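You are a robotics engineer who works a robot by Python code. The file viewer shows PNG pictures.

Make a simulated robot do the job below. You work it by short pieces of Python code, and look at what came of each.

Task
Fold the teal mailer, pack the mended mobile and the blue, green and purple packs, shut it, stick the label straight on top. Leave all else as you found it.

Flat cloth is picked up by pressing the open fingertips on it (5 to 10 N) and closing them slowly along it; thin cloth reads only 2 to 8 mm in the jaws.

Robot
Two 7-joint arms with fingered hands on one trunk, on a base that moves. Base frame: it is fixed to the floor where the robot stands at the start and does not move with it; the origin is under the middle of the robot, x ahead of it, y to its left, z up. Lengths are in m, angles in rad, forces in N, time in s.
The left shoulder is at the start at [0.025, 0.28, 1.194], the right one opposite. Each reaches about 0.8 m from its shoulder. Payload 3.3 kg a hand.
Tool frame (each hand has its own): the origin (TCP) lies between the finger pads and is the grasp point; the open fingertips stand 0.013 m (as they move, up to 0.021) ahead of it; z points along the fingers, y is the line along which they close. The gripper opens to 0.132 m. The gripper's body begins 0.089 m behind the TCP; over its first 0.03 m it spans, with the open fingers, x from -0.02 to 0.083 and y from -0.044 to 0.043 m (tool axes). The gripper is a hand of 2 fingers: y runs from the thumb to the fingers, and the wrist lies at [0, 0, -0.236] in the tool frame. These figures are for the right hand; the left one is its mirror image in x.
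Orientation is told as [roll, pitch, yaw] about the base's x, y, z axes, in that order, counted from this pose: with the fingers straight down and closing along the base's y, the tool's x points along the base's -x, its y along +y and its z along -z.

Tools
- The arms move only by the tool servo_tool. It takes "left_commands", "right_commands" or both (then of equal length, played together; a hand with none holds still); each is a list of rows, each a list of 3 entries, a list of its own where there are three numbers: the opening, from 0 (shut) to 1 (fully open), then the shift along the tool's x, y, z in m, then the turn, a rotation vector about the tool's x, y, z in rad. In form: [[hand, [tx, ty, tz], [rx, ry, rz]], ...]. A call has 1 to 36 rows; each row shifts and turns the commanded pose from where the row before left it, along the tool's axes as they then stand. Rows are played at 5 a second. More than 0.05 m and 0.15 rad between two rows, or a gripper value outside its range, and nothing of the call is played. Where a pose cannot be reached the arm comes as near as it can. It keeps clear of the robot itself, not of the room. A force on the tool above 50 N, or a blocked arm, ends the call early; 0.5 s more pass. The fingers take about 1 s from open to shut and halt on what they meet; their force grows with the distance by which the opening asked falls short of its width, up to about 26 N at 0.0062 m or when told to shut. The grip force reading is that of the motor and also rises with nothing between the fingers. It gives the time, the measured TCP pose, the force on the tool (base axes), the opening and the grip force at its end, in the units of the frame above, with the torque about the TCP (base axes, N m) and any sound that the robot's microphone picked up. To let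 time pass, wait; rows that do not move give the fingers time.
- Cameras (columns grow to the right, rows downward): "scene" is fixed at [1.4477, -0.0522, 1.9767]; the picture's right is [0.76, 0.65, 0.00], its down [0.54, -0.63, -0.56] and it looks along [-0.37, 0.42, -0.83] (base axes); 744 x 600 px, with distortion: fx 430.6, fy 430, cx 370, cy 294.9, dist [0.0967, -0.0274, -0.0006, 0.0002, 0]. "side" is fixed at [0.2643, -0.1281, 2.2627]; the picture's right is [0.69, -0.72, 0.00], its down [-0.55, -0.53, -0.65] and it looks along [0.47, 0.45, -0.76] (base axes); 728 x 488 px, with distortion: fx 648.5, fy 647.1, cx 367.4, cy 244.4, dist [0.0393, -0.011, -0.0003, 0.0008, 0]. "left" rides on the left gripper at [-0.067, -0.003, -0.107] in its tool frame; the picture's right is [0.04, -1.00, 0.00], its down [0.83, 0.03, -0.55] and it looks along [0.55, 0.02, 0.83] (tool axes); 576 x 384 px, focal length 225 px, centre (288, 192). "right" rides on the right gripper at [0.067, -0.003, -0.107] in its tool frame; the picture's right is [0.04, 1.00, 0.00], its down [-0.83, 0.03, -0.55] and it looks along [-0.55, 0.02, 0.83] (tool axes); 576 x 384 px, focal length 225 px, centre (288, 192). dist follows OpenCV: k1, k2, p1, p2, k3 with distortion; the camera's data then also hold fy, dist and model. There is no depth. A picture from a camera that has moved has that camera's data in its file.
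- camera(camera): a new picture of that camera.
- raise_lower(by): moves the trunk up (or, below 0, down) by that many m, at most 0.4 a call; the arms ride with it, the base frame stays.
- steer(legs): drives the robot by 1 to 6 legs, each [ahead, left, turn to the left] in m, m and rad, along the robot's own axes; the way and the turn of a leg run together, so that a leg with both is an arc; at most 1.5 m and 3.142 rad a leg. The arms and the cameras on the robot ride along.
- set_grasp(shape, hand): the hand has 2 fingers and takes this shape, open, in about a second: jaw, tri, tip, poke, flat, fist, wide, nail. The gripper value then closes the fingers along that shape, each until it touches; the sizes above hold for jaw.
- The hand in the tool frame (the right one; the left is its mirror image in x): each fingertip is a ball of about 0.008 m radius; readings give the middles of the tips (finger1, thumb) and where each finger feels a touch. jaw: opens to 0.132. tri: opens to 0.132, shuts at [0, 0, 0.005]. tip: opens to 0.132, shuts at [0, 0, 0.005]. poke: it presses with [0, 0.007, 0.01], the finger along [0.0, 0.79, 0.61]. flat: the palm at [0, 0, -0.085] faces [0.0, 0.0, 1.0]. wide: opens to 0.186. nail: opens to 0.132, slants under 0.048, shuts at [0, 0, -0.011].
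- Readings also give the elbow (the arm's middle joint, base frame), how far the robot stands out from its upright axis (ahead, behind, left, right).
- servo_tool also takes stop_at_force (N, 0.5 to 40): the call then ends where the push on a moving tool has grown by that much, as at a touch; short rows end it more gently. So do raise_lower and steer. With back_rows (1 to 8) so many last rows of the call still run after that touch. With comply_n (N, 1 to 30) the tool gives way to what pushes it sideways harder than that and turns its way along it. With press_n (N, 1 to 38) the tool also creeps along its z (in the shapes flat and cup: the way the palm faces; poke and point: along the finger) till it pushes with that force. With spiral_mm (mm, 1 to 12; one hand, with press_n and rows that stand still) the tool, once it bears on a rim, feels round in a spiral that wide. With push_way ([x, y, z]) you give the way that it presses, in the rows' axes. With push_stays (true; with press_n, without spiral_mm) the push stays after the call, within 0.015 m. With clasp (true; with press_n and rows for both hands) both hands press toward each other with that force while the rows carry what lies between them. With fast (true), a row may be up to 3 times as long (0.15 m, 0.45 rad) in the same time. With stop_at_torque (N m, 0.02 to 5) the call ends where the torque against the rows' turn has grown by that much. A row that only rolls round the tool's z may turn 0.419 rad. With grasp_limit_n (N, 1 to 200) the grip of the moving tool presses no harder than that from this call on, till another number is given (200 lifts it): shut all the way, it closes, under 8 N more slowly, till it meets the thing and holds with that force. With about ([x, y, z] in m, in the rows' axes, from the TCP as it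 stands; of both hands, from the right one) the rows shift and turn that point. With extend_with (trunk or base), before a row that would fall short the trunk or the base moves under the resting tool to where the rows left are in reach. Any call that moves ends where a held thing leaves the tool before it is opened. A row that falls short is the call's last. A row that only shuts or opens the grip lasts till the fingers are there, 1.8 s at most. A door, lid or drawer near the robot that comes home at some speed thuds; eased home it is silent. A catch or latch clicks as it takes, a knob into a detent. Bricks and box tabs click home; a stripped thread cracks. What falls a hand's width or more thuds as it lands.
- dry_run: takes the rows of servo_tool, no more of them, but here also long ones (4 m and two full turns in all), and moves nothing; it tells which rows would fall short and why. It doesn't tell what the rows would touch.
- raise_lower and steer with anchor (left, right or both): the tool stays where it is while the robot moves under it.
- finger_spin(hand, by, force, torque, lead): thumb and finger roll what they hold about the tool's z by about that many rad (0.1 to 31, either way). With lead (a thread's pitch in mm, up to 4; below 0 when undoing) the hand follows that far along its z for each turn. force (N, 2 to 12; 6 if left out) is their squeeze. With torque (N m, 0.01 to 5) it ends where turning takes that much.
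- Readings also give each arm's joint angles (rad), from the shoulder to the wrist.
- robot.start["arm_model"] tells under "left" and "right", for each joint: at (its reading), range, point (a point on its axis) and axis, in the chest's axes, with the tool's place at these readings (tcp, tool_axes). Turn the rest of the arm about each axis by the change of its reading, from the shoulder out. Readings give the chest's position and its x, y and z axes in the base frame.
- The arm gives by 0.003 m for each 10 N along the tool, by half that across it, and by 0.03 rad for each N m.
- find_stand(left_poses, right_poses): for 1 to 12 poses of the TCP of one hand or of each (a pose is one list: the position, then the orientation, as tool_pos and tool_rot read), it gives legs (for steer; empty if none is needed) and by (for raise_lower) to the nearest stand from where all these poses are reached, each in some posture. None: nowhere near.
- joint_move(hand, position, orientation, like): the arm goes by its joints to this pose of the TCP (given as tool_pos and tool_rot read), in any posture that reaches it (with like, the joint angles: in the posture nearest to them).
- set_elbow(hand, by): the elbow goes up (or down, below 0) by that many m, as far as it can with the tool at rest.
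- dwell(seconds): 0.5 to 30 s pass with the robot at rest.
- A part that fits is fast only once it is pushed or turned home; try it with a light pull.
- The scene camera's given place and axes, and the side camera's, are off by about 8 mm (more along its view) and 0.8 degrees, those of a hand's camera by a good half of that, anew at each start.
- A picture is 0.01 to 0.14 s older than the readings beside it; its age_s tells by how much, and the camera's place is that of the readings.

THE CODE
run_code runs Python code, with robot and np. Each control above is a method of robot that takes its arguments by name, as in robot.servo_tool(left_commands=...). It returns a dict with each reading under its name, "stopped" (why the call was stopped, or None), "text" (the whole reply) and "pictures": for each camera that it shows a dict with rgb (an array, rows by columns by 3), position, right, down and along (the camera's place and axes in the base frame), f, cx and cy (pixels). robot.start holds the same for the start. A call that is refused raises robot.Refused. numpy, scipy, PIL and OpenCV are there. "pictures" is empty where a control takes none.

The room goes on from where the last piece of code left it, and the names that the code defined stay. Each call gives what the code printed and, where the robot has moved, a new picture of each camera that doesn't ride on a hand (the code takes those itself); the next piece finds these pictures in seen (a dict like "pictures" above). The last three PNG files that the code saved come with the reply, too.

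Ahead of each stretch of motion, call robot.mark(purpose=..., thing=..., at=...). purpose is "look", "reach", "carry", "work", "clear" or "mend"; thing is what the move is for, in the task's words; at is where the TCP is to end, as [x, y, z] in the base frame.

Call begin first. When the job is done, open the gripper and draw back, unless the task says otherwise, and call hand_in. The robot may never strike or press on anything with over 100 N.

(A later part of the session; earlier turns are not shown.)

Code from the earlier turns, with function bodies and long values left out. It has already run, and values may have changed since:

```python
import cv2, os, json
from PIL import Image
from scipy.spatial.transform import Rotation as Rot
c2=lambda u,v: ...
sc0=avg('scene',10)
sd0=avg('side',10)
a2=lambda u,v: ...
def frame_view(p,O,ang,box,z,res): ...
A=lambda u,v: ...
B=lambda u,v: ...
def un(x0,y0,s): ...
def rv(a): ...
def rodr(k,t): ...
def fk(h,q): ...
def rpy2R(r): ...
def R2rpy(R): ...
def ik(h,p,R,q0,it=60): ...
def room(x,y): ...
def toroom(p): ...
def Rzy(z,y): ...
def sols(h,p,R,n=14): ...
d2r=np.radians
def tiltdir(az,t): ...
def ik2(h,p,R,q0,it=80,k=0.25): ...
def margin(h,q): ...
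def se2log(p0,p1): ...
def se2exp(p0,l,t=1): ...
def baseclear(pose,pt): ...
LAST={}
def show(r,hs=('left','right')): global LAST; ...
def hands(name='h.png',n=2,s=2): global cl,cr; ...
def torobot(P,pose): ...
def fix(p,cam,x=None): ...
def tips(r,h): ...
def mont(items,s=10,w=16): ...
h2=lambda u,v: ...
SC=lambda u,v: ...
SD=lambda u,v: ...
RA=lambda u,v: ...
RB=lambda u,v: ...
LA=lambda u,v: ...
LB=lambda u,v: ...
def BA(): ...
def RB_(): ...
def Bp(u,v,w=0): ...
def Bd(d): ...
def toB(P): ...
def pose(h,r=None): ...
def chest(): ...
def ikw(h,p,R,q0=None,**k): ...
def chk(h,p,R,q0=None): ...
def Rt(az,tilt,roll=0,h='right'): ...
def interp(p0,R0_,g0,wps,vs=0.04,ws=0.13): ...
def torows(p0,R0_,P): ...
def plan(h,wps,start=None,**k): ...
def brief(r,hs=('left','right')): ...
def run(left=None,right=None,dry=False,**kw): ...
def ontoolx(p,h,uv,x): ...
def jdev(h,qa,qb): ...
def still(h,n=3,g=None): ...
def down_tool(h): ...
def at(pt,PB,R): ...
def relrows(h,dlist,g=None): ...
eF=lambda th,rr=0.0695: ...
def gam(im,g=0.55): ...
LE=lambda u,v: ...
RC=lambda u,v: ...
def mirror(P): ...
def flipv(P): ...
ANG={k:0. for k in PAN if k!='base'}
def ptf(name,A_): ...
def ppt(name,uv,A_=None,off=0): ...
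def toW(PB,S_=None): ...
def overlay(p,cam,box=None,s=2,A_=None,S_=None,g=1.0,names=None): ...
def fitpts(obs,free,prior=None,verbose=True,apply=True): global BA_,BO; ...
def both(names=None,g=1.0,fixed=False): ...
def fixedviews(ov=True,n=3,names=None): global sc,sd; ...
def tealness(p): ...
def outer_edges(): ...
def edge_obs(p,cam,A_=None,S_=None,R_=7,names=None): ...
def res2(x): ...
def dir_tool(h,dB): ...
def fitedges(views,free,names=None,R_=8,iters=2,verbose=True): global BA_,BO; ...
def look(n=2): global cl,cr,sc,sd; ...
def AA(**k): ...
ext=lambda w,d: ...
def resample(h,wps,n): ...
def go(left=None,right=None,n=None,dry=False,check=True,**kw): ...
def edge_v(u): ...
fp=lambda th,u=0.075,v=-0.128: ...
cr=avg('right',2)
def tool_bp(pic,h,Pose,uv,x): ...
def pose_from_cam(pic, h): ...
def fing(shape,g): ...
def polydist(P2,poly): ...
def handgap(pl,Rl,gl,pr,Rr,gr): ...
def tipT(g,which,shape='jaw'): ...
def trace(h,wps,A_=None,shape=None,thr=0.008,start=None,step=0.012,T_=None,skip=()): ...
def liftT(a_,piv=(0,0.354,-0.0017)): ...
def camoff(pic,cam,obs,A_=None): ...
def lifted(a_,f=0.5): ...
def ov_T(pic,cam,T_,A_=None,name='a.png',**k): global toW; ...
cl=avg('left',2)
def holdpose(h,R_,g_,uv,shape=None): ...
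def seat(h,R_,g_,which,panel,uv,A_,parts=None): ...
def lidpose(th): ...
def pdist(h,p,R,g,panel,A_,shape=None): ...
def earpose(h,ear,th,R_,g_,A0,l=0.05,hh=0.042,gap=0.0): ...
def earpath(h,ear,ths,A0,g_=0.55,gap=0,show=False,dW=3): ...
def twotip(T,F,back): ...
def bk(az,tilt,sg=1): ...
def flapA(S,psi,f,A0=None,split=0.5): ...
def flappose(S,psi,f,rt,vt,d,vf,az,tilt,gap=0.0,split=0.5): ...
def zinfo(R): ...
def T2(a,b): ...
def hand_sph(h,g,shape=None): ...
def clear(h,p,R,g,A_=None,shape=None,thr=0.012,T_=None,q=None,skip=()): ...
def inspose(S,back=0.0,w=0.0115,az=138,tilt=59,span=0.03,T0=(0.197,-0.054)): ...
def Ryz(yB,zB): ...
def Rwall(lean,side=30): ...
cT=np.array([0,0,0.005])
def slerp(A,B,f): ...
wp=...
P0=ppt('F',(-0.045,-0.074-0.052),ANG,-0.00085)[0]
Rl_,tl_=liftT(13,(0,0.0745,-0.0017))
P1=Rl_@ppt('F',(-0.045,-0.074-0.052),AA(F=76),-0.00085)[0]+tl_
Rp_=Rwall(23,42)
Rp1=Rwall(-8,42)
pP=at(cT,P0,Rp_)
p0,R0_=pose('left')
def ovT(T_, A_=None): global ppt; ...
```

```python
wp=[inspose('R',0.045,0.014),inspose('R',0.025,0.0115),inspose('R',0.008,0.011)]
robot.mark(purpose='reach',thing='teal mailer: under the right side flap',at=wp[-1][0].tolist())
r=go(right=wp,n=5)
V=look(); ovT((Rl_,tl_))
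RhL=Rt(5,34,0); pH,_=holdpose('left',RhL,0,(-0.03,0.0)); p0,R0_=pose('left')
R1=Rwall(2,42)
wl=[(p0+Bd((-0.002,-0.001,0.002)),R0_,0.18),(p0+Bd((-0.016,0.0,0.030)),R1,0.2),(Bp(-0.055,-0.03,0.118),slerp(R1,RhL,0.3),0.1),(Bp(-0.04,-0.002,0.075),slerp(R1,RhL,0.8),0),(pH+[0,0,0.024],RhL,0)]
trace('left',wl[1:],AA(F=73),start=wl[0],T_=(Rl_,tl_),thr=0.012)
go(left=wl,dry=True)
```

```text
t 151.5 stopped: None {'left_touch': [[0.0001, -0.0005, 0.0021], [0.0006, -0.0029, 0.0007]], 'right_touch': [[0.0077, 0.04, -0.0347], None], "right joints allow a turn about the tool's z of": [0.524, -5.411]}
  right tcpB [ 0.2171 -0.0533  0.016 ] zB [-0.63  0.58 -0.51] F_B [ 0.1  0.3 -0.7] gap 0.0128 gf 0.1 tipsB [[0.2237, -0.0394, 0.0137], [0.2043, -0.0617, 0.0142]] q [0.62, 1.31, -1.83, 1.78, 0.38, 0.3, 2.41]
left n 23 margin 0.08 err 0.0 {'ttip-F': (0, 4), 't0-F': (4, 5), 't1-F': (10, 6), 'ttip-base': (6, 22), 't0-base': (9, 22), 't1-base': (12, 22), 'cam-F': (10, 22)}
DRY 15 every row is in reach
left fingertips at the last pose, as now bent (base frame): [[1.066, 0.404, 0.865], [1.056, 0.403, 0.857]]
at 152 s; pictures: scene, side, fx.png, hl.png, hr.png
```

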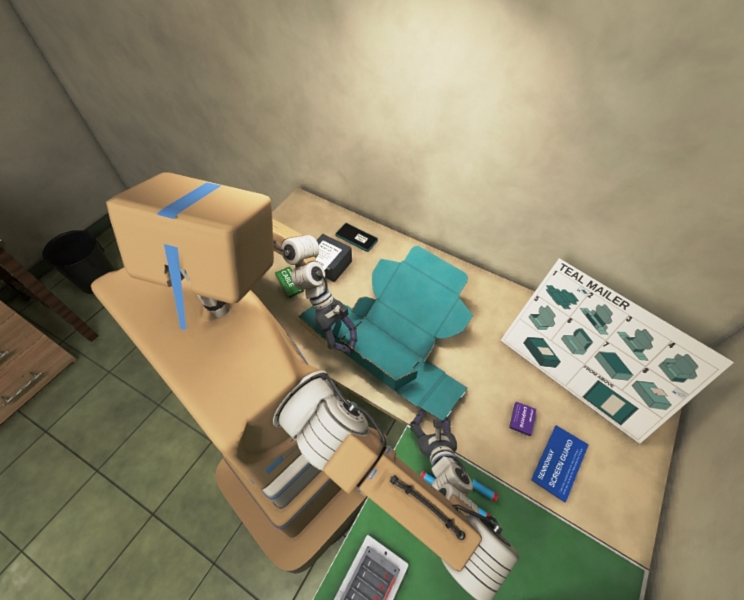

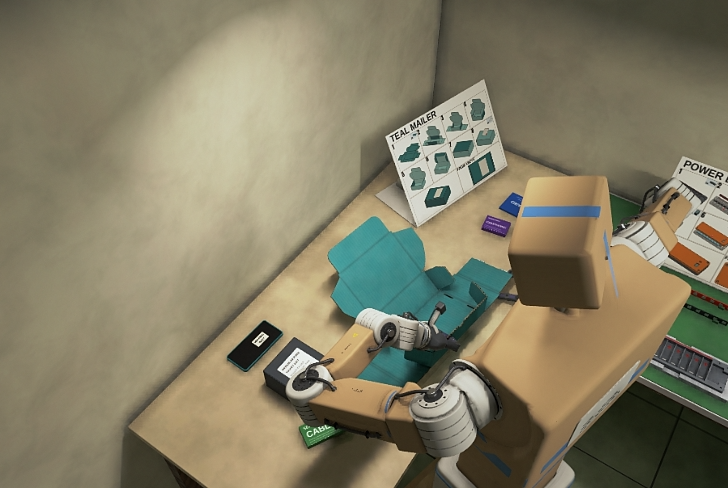

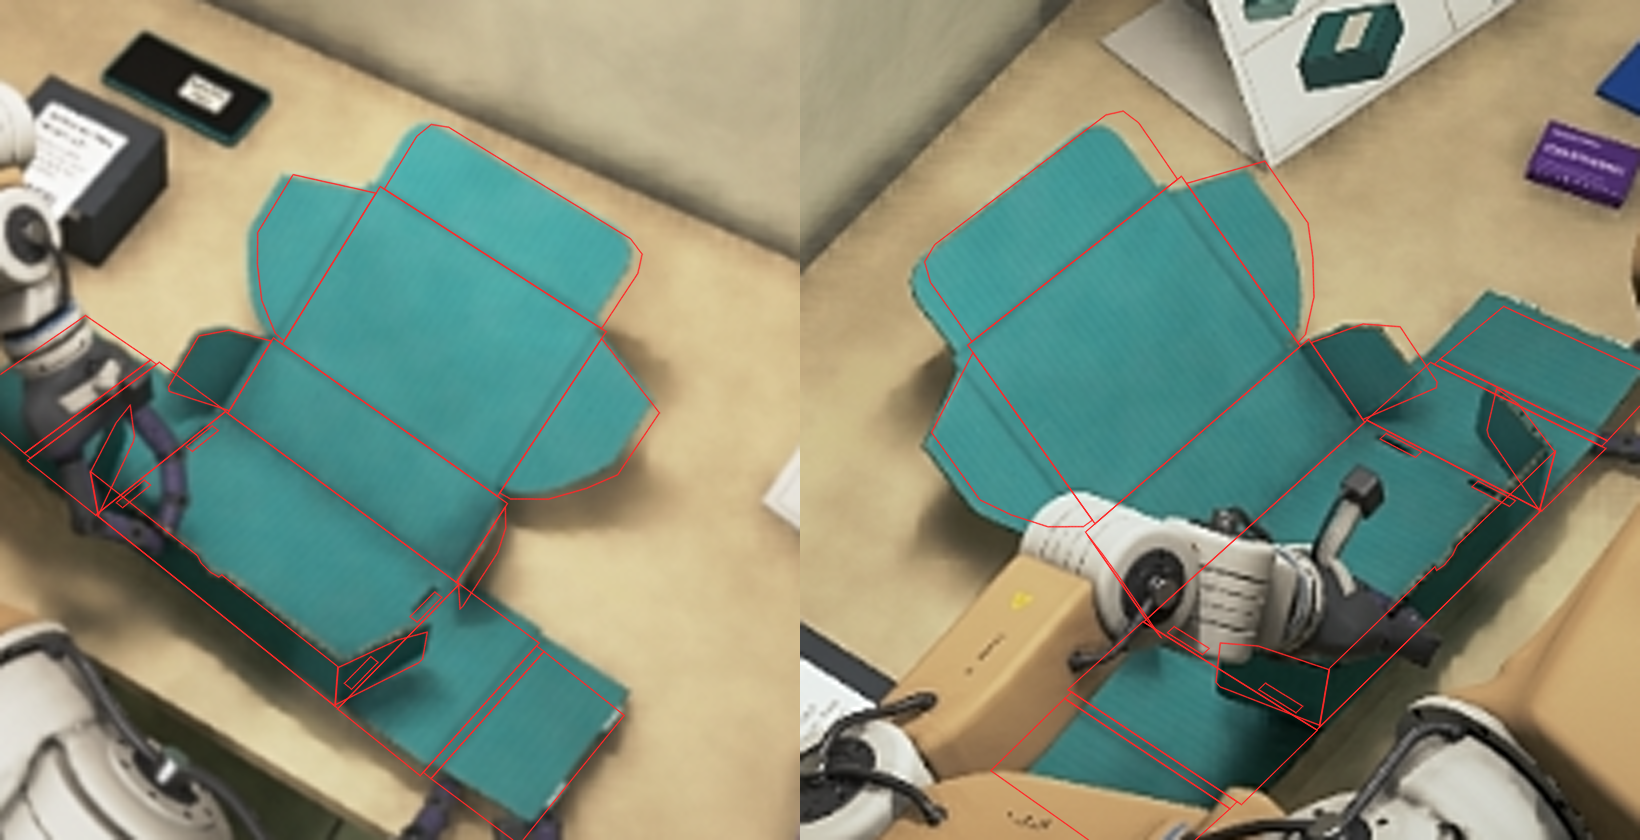

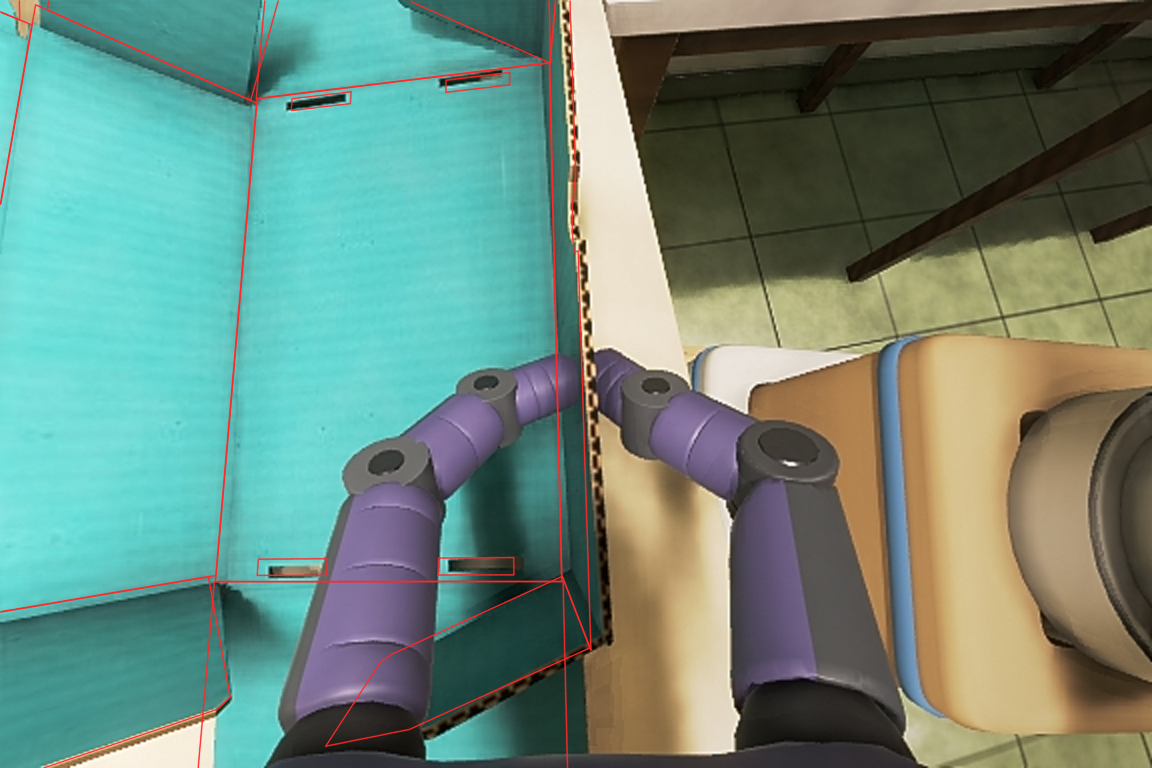

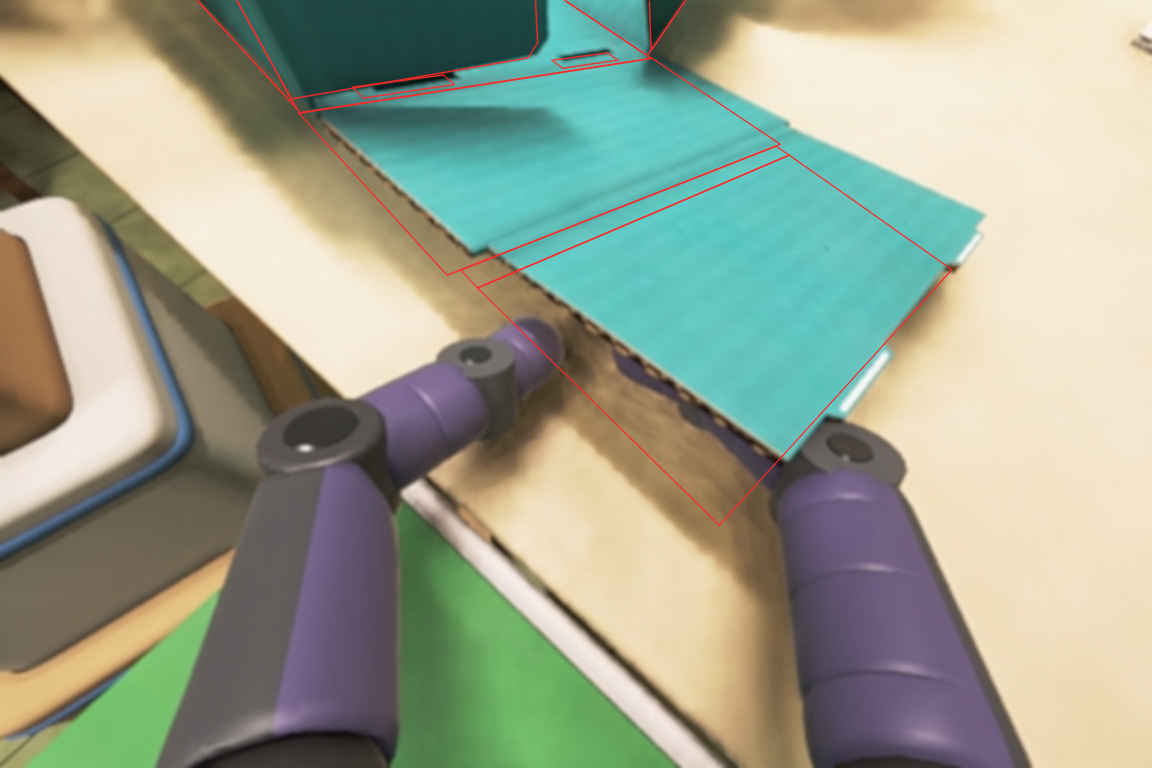

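```python
R2_=Rwall(2,42); p2=at(cT,(-0.047,-0.0868,0.052),R2_)
robot.mark(purpose='work',thing='teal mailer: set it down over the right finger',at=p2.tolist())
r=go(left=[(at(cT,(-0.047,-0.080,0.072),Rwall(-3,42)),Rwall(-3,42),0),(p2,R2_,0)],n=5)
V=look(); ANG.update(F=78,oR=15); BA_=d2r(2.5); fixedviews(True); both()
```

```text
t 152.8 stopped: None {'left_touch': [[0.0005, -0.0001, 0.0034], [0.0002, -0.0027, 0.0011]], 'right_touch': [[0.009, 0.0377, -0.0318], [0.0081, -0.0161, 0.0013]], "left joints allow a turn about the tool's z of": [6.109, -0.349]}
  left tcpB [-0.0515 -0.0876  0.0567] zB [ 0.67  0.02 -0.74] F_B [-0.1  0.9  3.3] gap 0.0091 gf 26.0 tipsB [[-0.0501, -0.0822, 0.0559], [-0.05, -0.095, 0.0556]] q [0.9, 0.42, -1.55, 2.01, -0.71, -0.56, 2.69]
at 153 s; pictures: scene, side, fx.png, hl.png, hr.png
```

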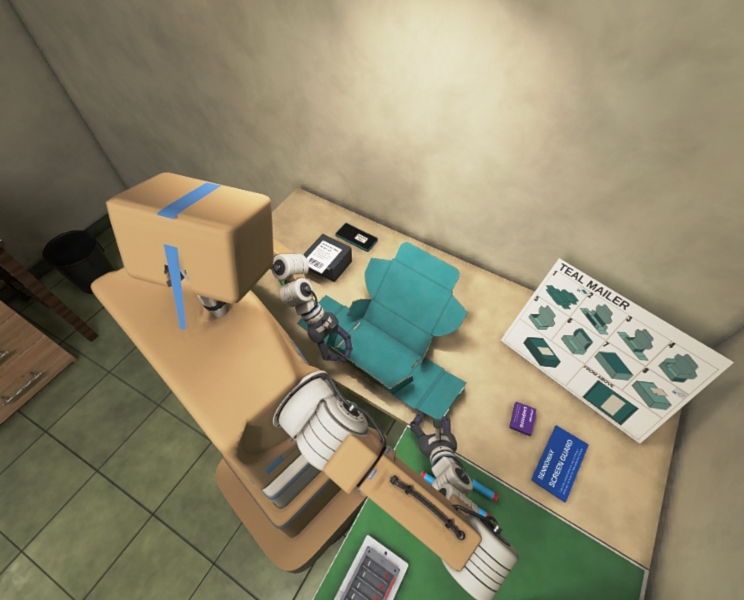

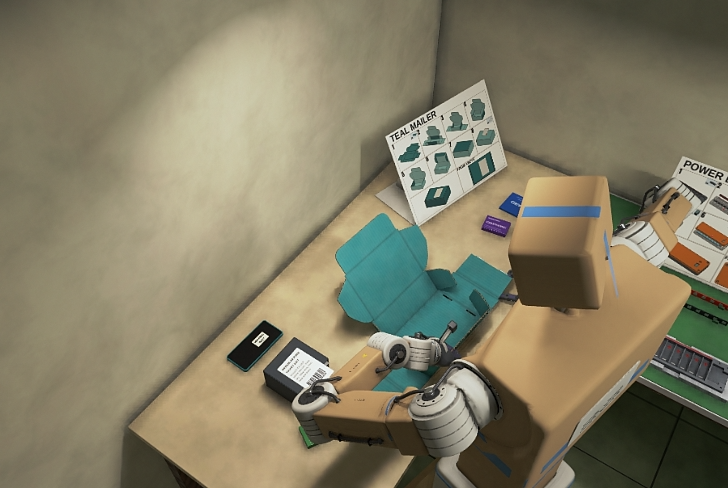

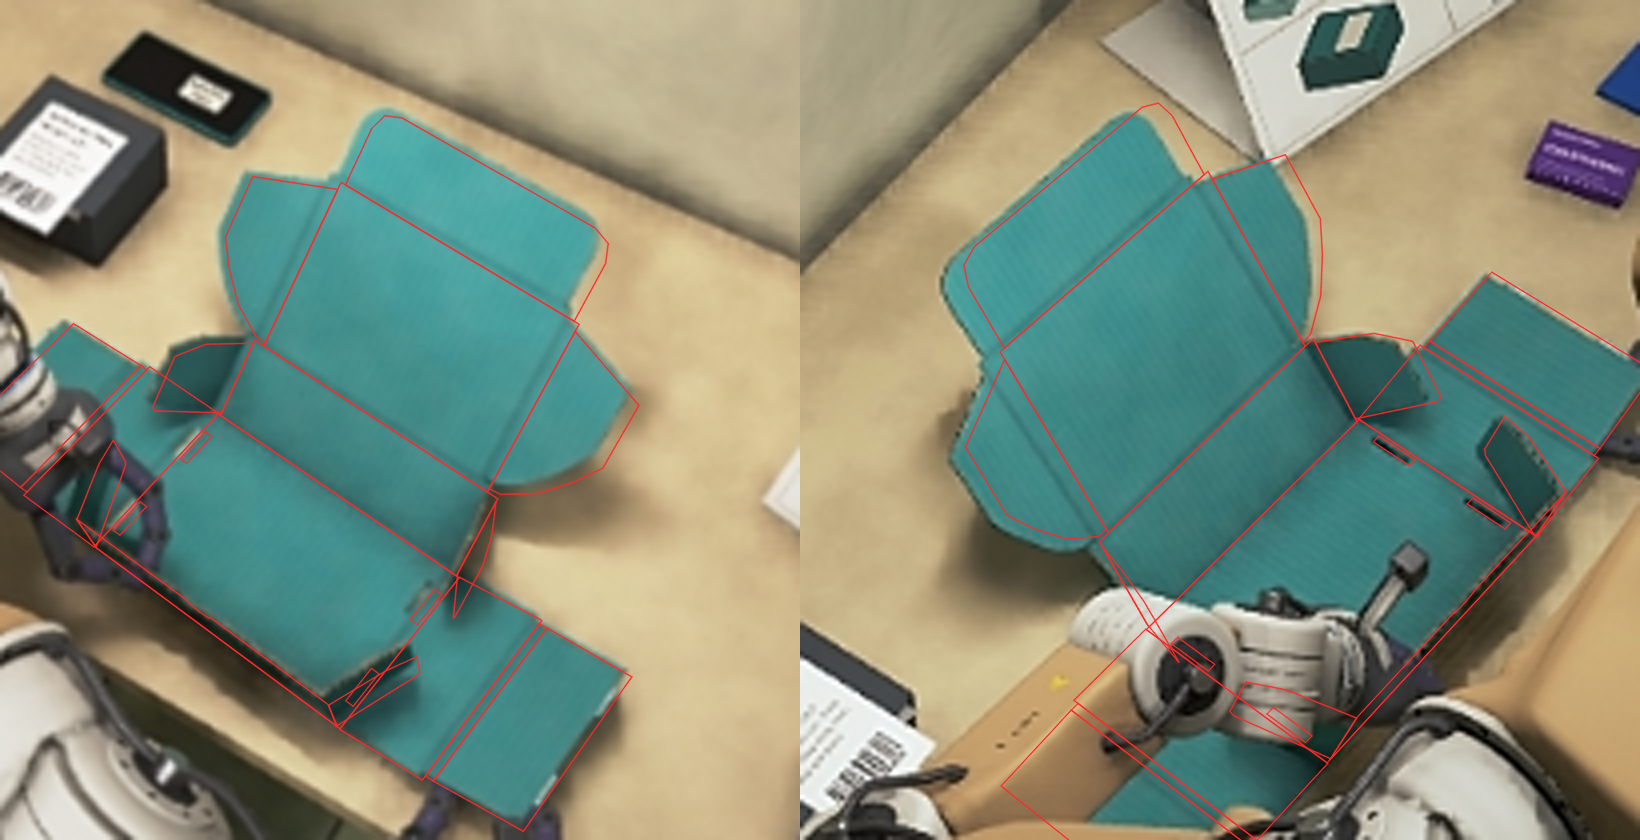

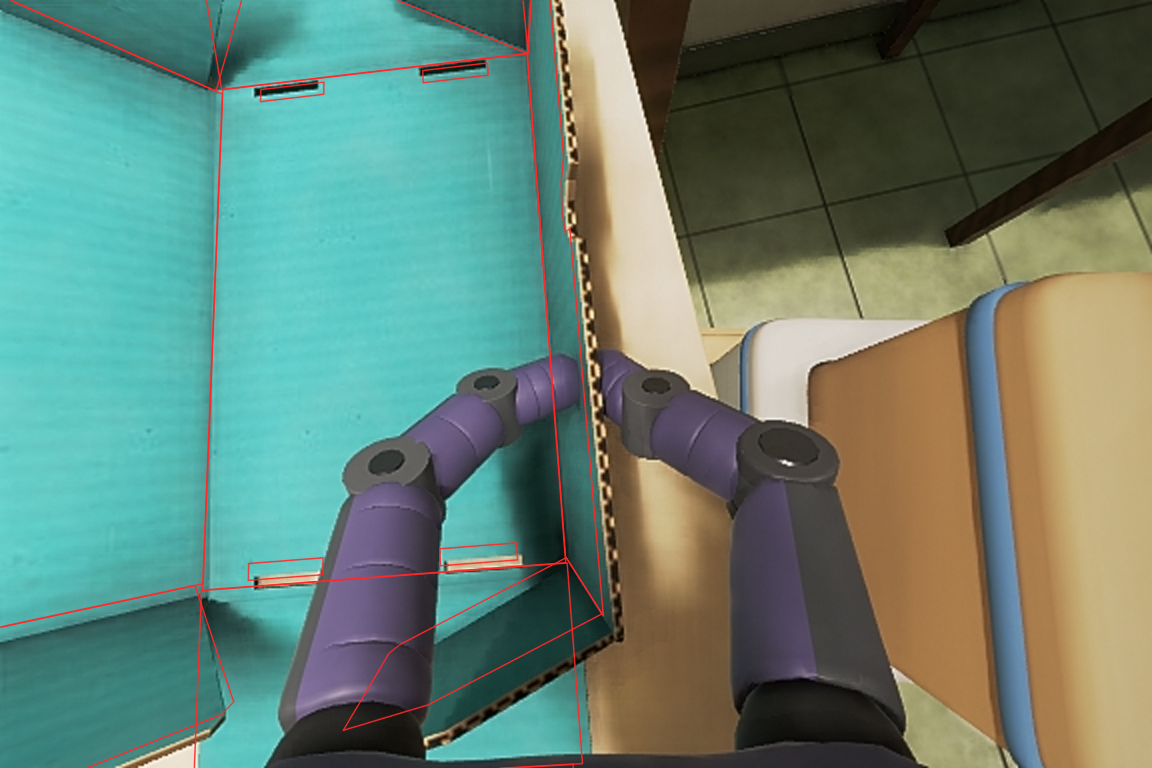

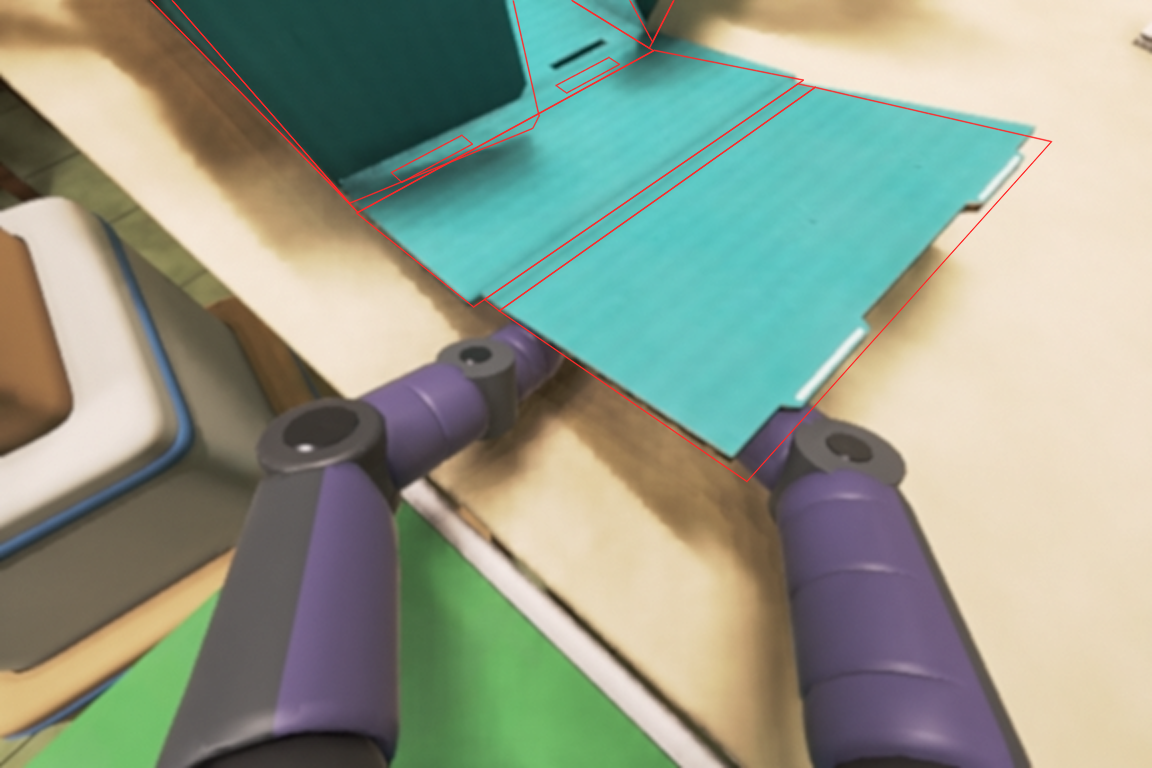

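```python
BO=np.array([1.0818,0.4052,0.821]); BA_=d2r(3.0); ANG.update(F=73,oR=14)
RhL=Rt(3,34,0); pH,_=holdpose('left',RhL,0,(-0.03,0.0)); p0,R0_=pose('left'); R1=Rwall(5,42)
wl=[(p0+Bd((-0.001,-0.001,0.002)),R0_,0.2),(p0+Bd((-0.014,-0.003,0.030)),R1,0.22),(p0+Bd((-0.016,0.008,0.052)),slerp(R1,RhL,0.1),0.15),(Bp(-0.055,-0.035,0.108),slerp(R1,RhL,0.45),0.0),(Bp(-0.038,-0.002,0.07),slerp(R1,RhL,0.85),0),(pH+[0,0,0.016],RhL,0)]
for tau in (0,6): trace('left',wl[1:],AA(F=73),start=wl[0],T_=liftT(tau,(0,0.0745,-0.0017)),thr=0.012)
robot.mark(purpose='reach',thing='teal mailer: hold the base',at=pH.tolist())
r=go(left=wl,n=13)
V=look(); fixedviews(True); both()
```

```text
left n 25 margin 0.21 err 0.0 {'ttip-F': (5, 0), 't0-F': (8, 0)}
left n 25 margin 0.21 err 0.0 {'ftip-F': (8, 0), 'f0-F': (12, 0), 'ttip-F': (8, 4), 't0-F': (11, 7), 'ttip-base': (8, 24), 't0-base': (10, 24)}
t 156.2 stopped: None {'left_touch': [[-0.0042, 0.0036, 0.0103], [0.0029, -0.0066, 0.0031]], 'right_touch': [None, [0.0088, -0.0443, -0.0416]], "left joints allow a turn about the tool's z of": [4.887, -2.443]}
  left tcpB [-0.0234  0.0001  0.0345] zB [ 0.57  0.03 -0.82] F_B [-1.7  1.4  6.7] gap 0.007 gf 26.1 tipsB [[-0.0177, 0.0007, 0.0364], [-0.0305, 0.0004, 0.0247]] q [1.2, 0.21, -1.76, 1.64, -0.68, -0.33, 1.36]
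at 156 s; pictures: scene, side, fx.png, hl.png, hr.png
```

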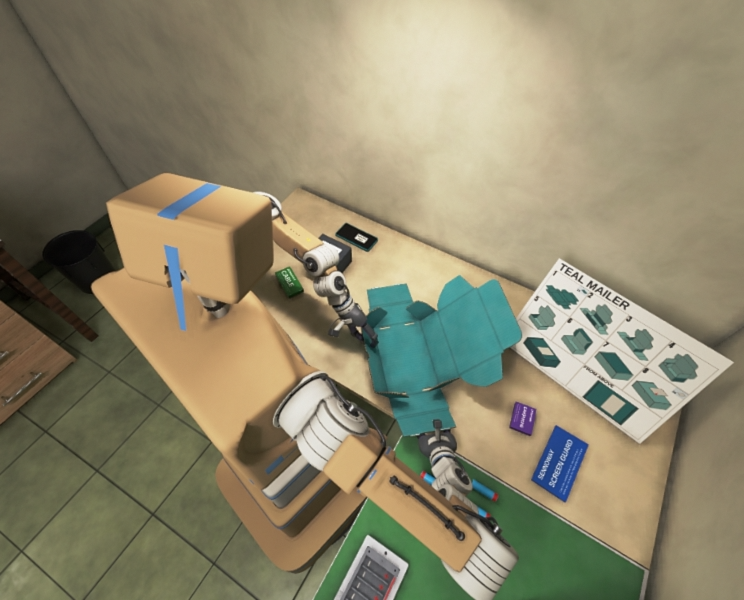

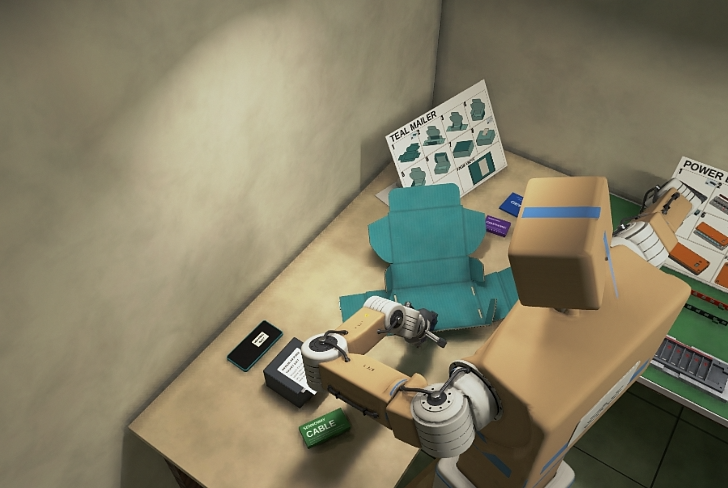

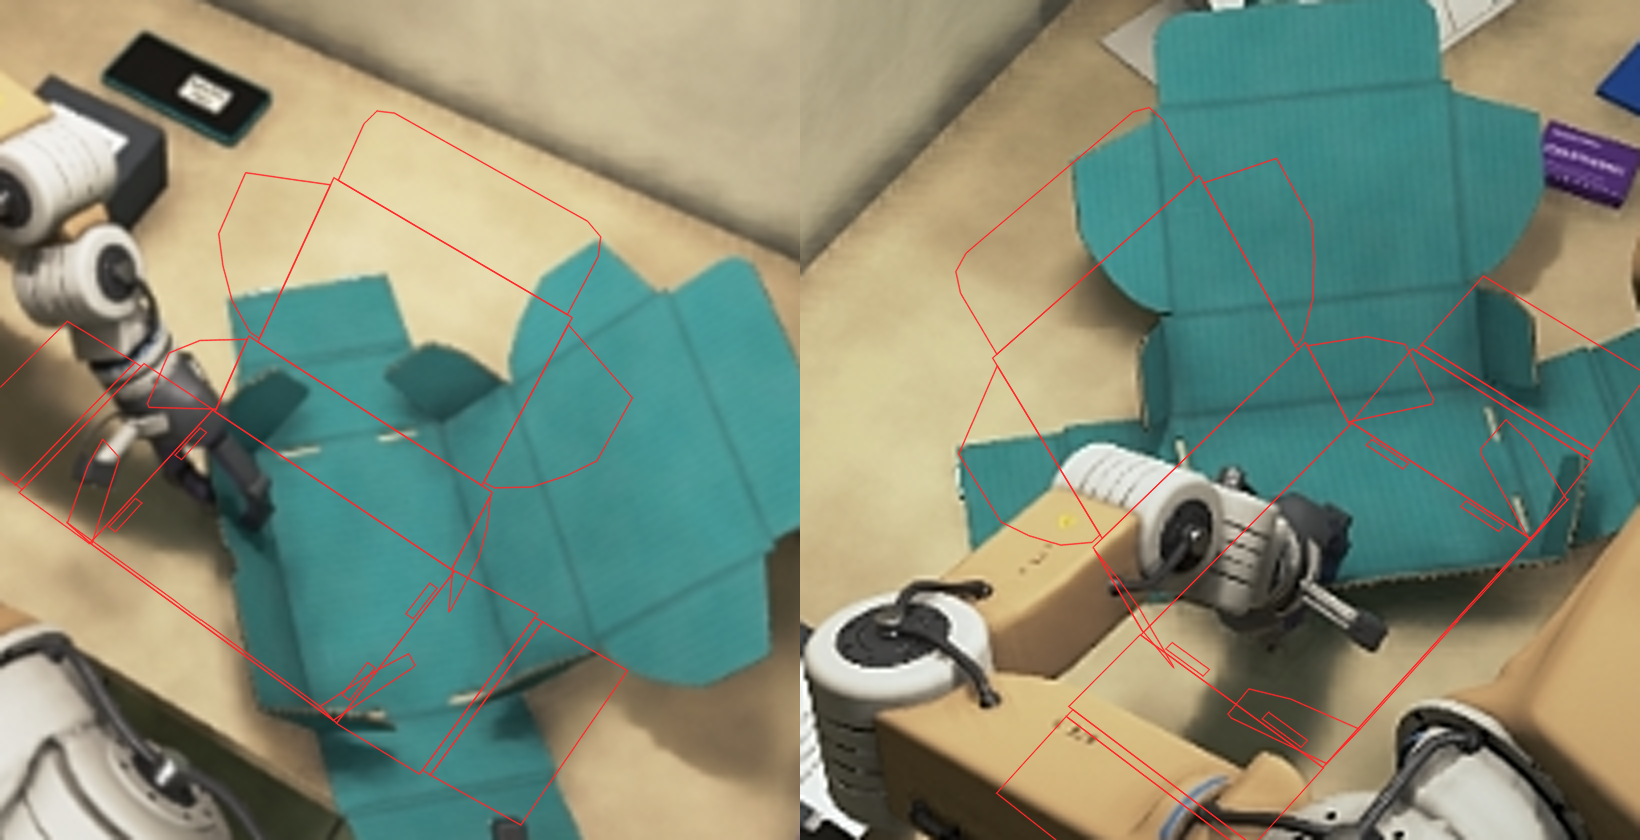

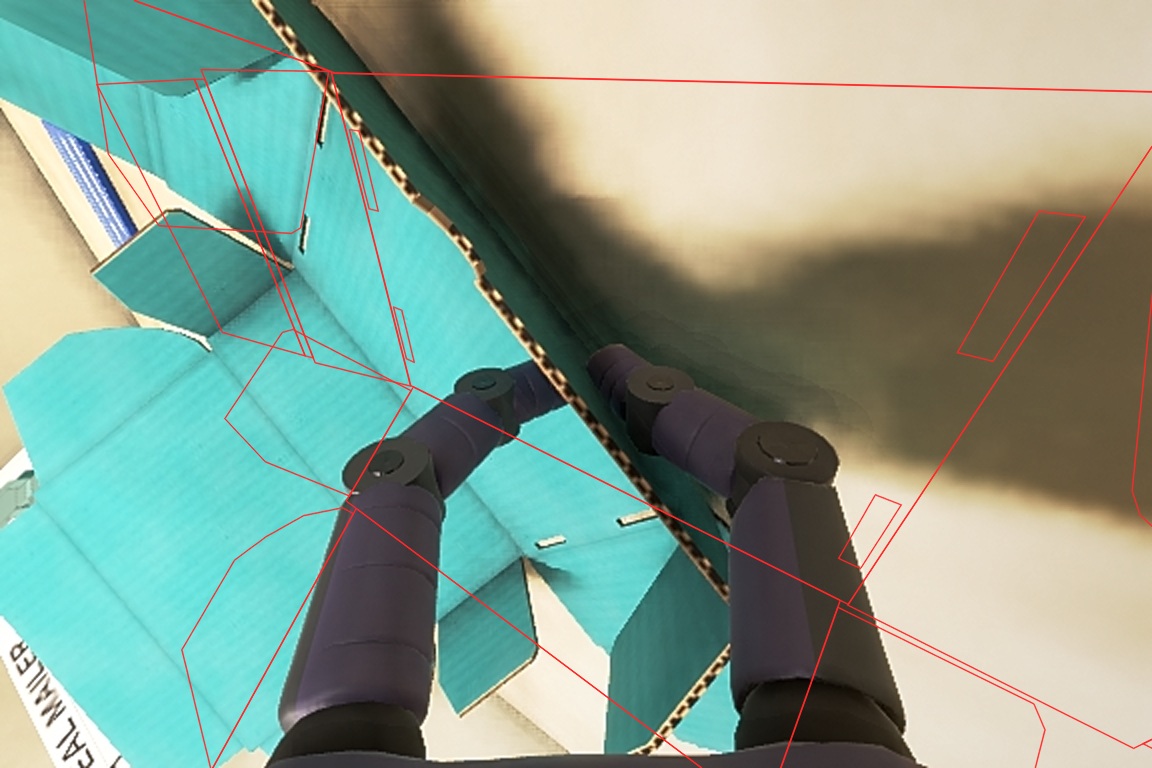

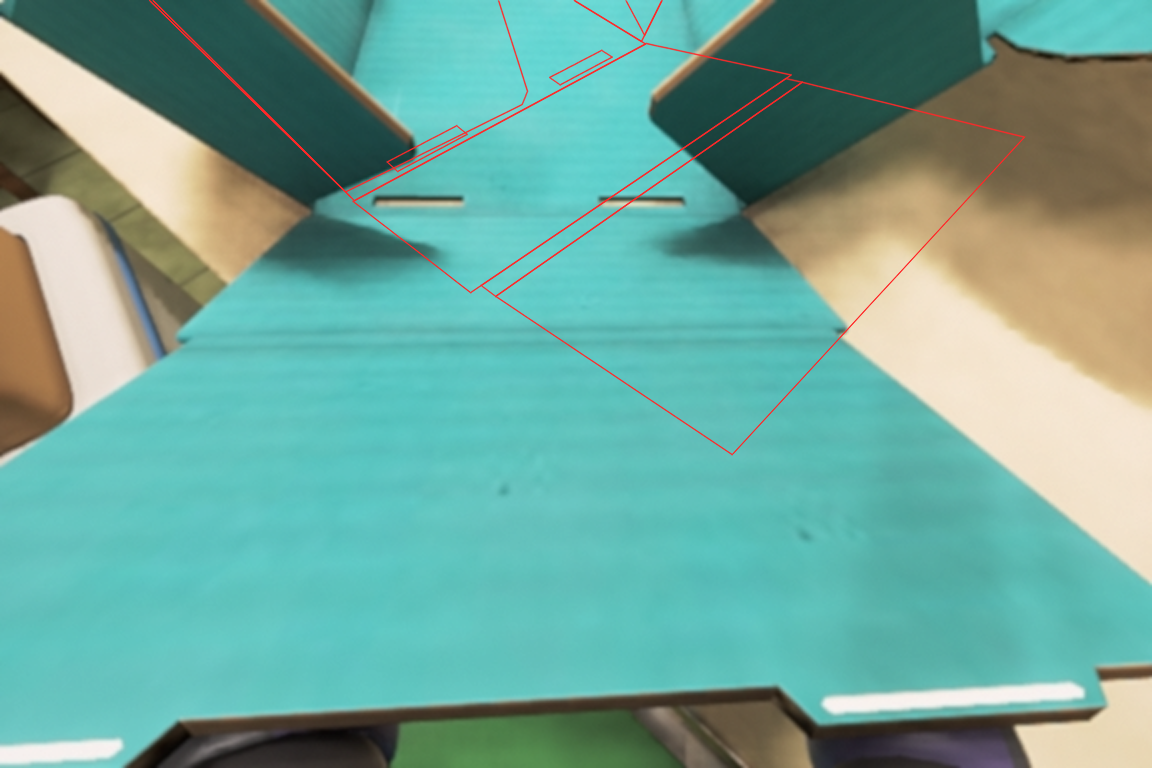

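```python
def fxs(x,y): return (310+(x+.5)/4-.5,215+(y+.5)/4-.5)
def fxd(x,y): return (300+(x-800+.5)/4-.5,185+(y+.5)/4-.5)
BO=np.array([1.16,0.41,0.821]); BA_=d2r(-36); ANG.update(F=50,oR=16)
obs=[(sc,'scene','iL',(-0.2615,0.068),fxs(386,274)),(sc,'scene','iL',(-0.2615,-0.068),fxs(229,298)),(sc,'scene','base',(-0.1145,0.074),fxs(441,421)),(sc,'scene','lid',(-0.103,0.289),fxs(668,290)),
(sd,'side','lid',(-0.103,0.289),fxd(1152,108)),(sd,'side','lid',(0.103,0.289),fxd(1450,81)),(sd,'side','iL',(-0.2615,0.068),fxd(957,448)),(cr,'right','base',(0.1145,-0.074),h2(312,212)),(cr,'right','base',(0.1145,0.074),h2(748,212)),
(cr,'right','oR',(0.1855,-0.0745),h2(178,338)),(cr,'right','oR',(0.1855,0.0745),h2(846,329)),(sc,'scene','F',(0.112,-0.1435),fxs(252,708))]
fitpts(obs,['x','y','yaw','B','oR','F']); print(BO,np.degrees(BA_))
a=np.hstack([cv2.resize(overlay(sc,'scene',(330,240,630,500),3),(900,780)),cv2.resize(overlay(sd,'side',(300,100,600,360),3),(900,780))]); Image.fromarray(a).save('c.png')
def dif(a,b):
    a=a['rgb'].astype(float); b=b['rgb'].astype(float); a*=np.median(b)/np.median(a); return np.clip(np.abs(a-b).max(2)*4,0,255).astype(np.uint8)
Image.fromarray(np.hstack([dif(sc,sc0),np.vstack([dif(sd,sd0),np.zeros((112,728),np.uint8)])])).save('d.png')
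both()
```

```text
{'x': np.float64(-7.67), 'y': np.float64(42.18), 'yaw': np.float64(-2.25), 'B': np.float64(47.8), 'oR': np.float64(22.9), 'F': np.float64(48.7)} res [1.  0.8 0.6 0.1 1.  0.9 0.7 1.1 2.6 1.5 0.5 1.6]
[1.1523 0.4522 0.821 ] -38.24549462343736
at 156 s; pictures: d.png, hl.png, hr.png
```

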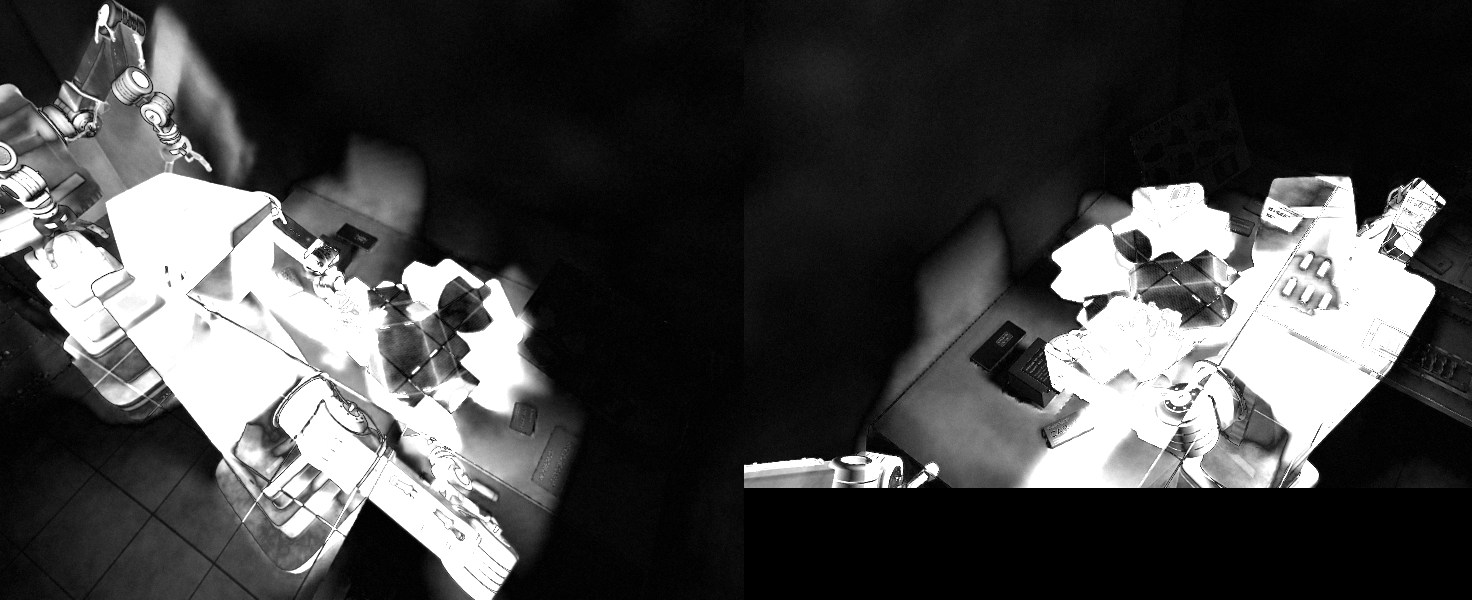

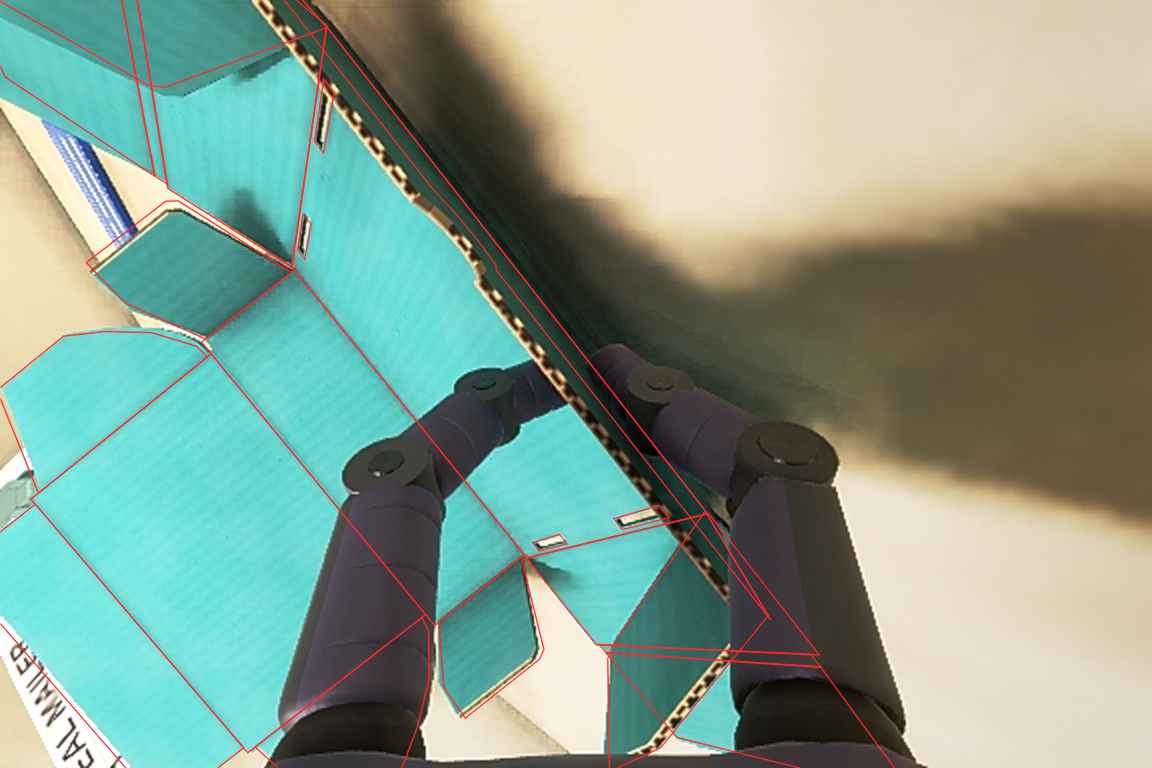

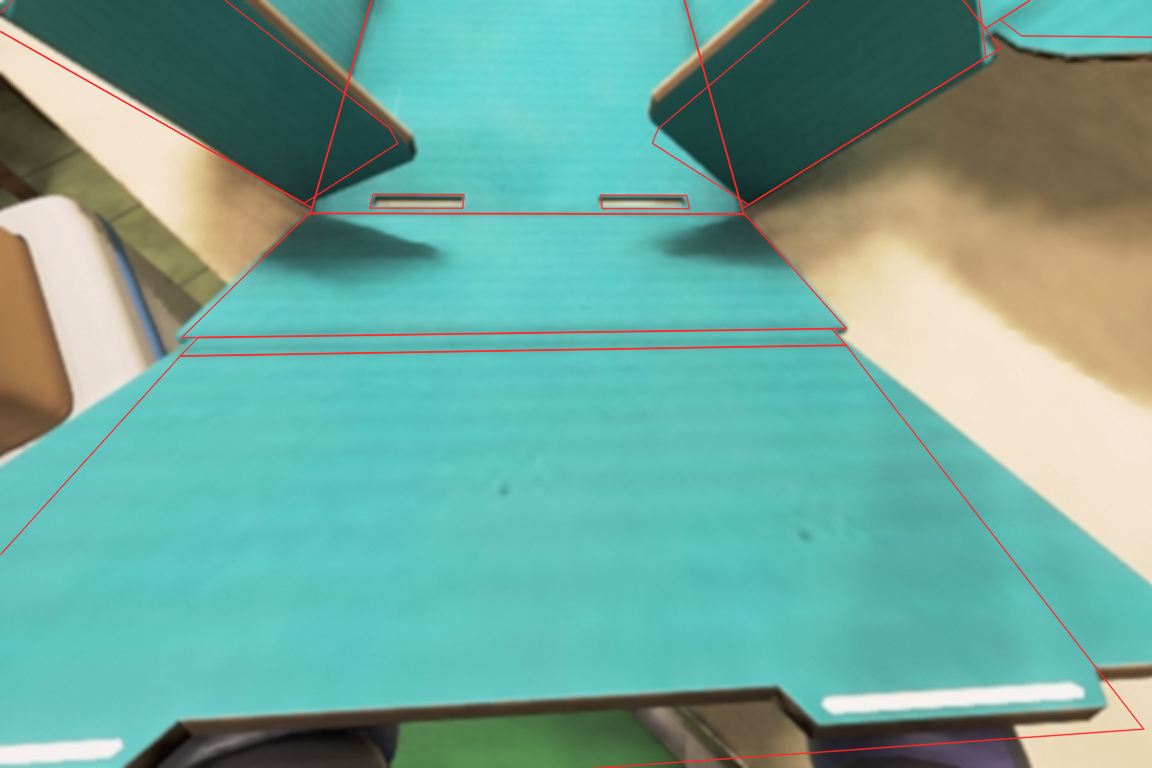

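```python
tl=tips(LAST,'left'); tr=tips(LAST,'right'); print(toB(tl).round(4),toB(tr).round(4))
Pm=toB(tl.mean(0)); hh=np.hypot(Pm[1]+0.074,Pm[2]); print('h',hh,'F',np.degrees(np.arctan2(Pm[2],-Pm[1]-0.074)))
BO_s,BA_s=BO.copy(),BA_; piv=tr.mean(0); rel0=toB(piv)[:2]; rel1=np.array([0.203,-0.038])
def setbox(f,yaw1=-2):
    global BO,BA_
    BA_=BA_s+(d2r(yaw1)-BA_s)*f; rel=rel0+(rel1-rel0)*f; c,s=np.cos(BA_),np.sin(BA_)
    BO=np.array([piv[0]-c*rel[0]+s*rel[1],piv[1]-s*rel[0]-c*rel[1],0.821])
wl=[]; q=np.array(LAST['left_joint angles'])
for f,F_,lean,side,dw,ov in [(0,58,26,28,0.0005,2),(0.15,66,16,30,0.004,4),(0.4,72,8,34,0.005,5),(0.7,75,5,38,0.005,4),(1,76,5,42,0.003,3)]:
    setbox(f); P=ppt('F',(Pm[0],-0.074-hh),AA(F=F_),-0.00085)[0]+[0,0,dw]; R_=rodr(np.array([0,0,1.]),d2r(ov))@Rwall(lean,side); wl.append((at(np.array([0,0,0.003]),P,R_),R_,0))
    q,e=ikw('left',wl[-1][0],R_,q,it=60); print(f,BO.round(3),wl[-1][0].round(3),'m %.2f e %.1f'%(margin('left',q),e*1000),q.round(2),'tuck',toW(ppt('tuck',[(-0.081,0.354),(0.081,0.354)])).round(2).tolist())
BO_e,BA_e=BO.copy(),BA_; BO,BA_=BO_s.copy(),BA_s
print(pose('left')[0]); go(left=wl,dry=True)
```

```text
[[-0.0401 -0.0917  0.0364]
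 [-0.0495 -0.1004  0.0247]] [[ 0.1772  0.0269  0.0134]
 [ 0.1756 -0.0019  0.014 ]]
h 0.03769912886179807 F 54.157481071288124
0 [1.152 0.452 0.821] [1.057 0.405 0.855] m 0.67 e 0.0 [ 1.08  0.26 -1.61  1.6  -0.72 -0.3   1.93] tuck [[1.25, 0.71, 1.02], [1.38, 0.61, 1.02]]
0.15 [1.144 0.446 0.821] [1.056 0.395 0.862] m 0.61 e 0.0 [ 1.15  0.21 -1.63  1.57 -0.83 -0.24  2.21] tuck [[1.22, 0.71, 1.02], [1.36, 0.63, 1.02]]
0.4 [1.131 0.435 0.821] [1.053 0.374 0.864] m 0.58 e 0.0 [ 1.1   0.24 -1.58  1.63 -0.86 -0.25  2.42] tuck [[1.16, 0.71, 1.02], [1.31, 0.65, 1.02]]
0.7 [1.114 0.419 0.821] [1.049 0.346 0.865] m 0.48 e 0.0 [ 0.92  0.32 -1.45  1.79 -0.86 -0.43  2.52] tuck [[1.09, 0.7, 1.02], [1.25, 0.66, 1.02]]
1 [1.097 0.398 0.821] [1.047 0.315 0.863] m 0.53 e 0.0 [ 0.66  0.38 -1.34  1.96 -0.76 -0.68  2.47] tuck [[1.03, 0.67, 1.02], [1.19, 0.66, 1.02]]
[1.0584 0.4041 0.8555]
DRY 13 every row is in reach
left fingertips at the last pose, as now bent (base frame): [[1.047, 0.322, 0.86], [1.049, 0.305, 0.857]]
at 156 s; pictures: scene, side
```

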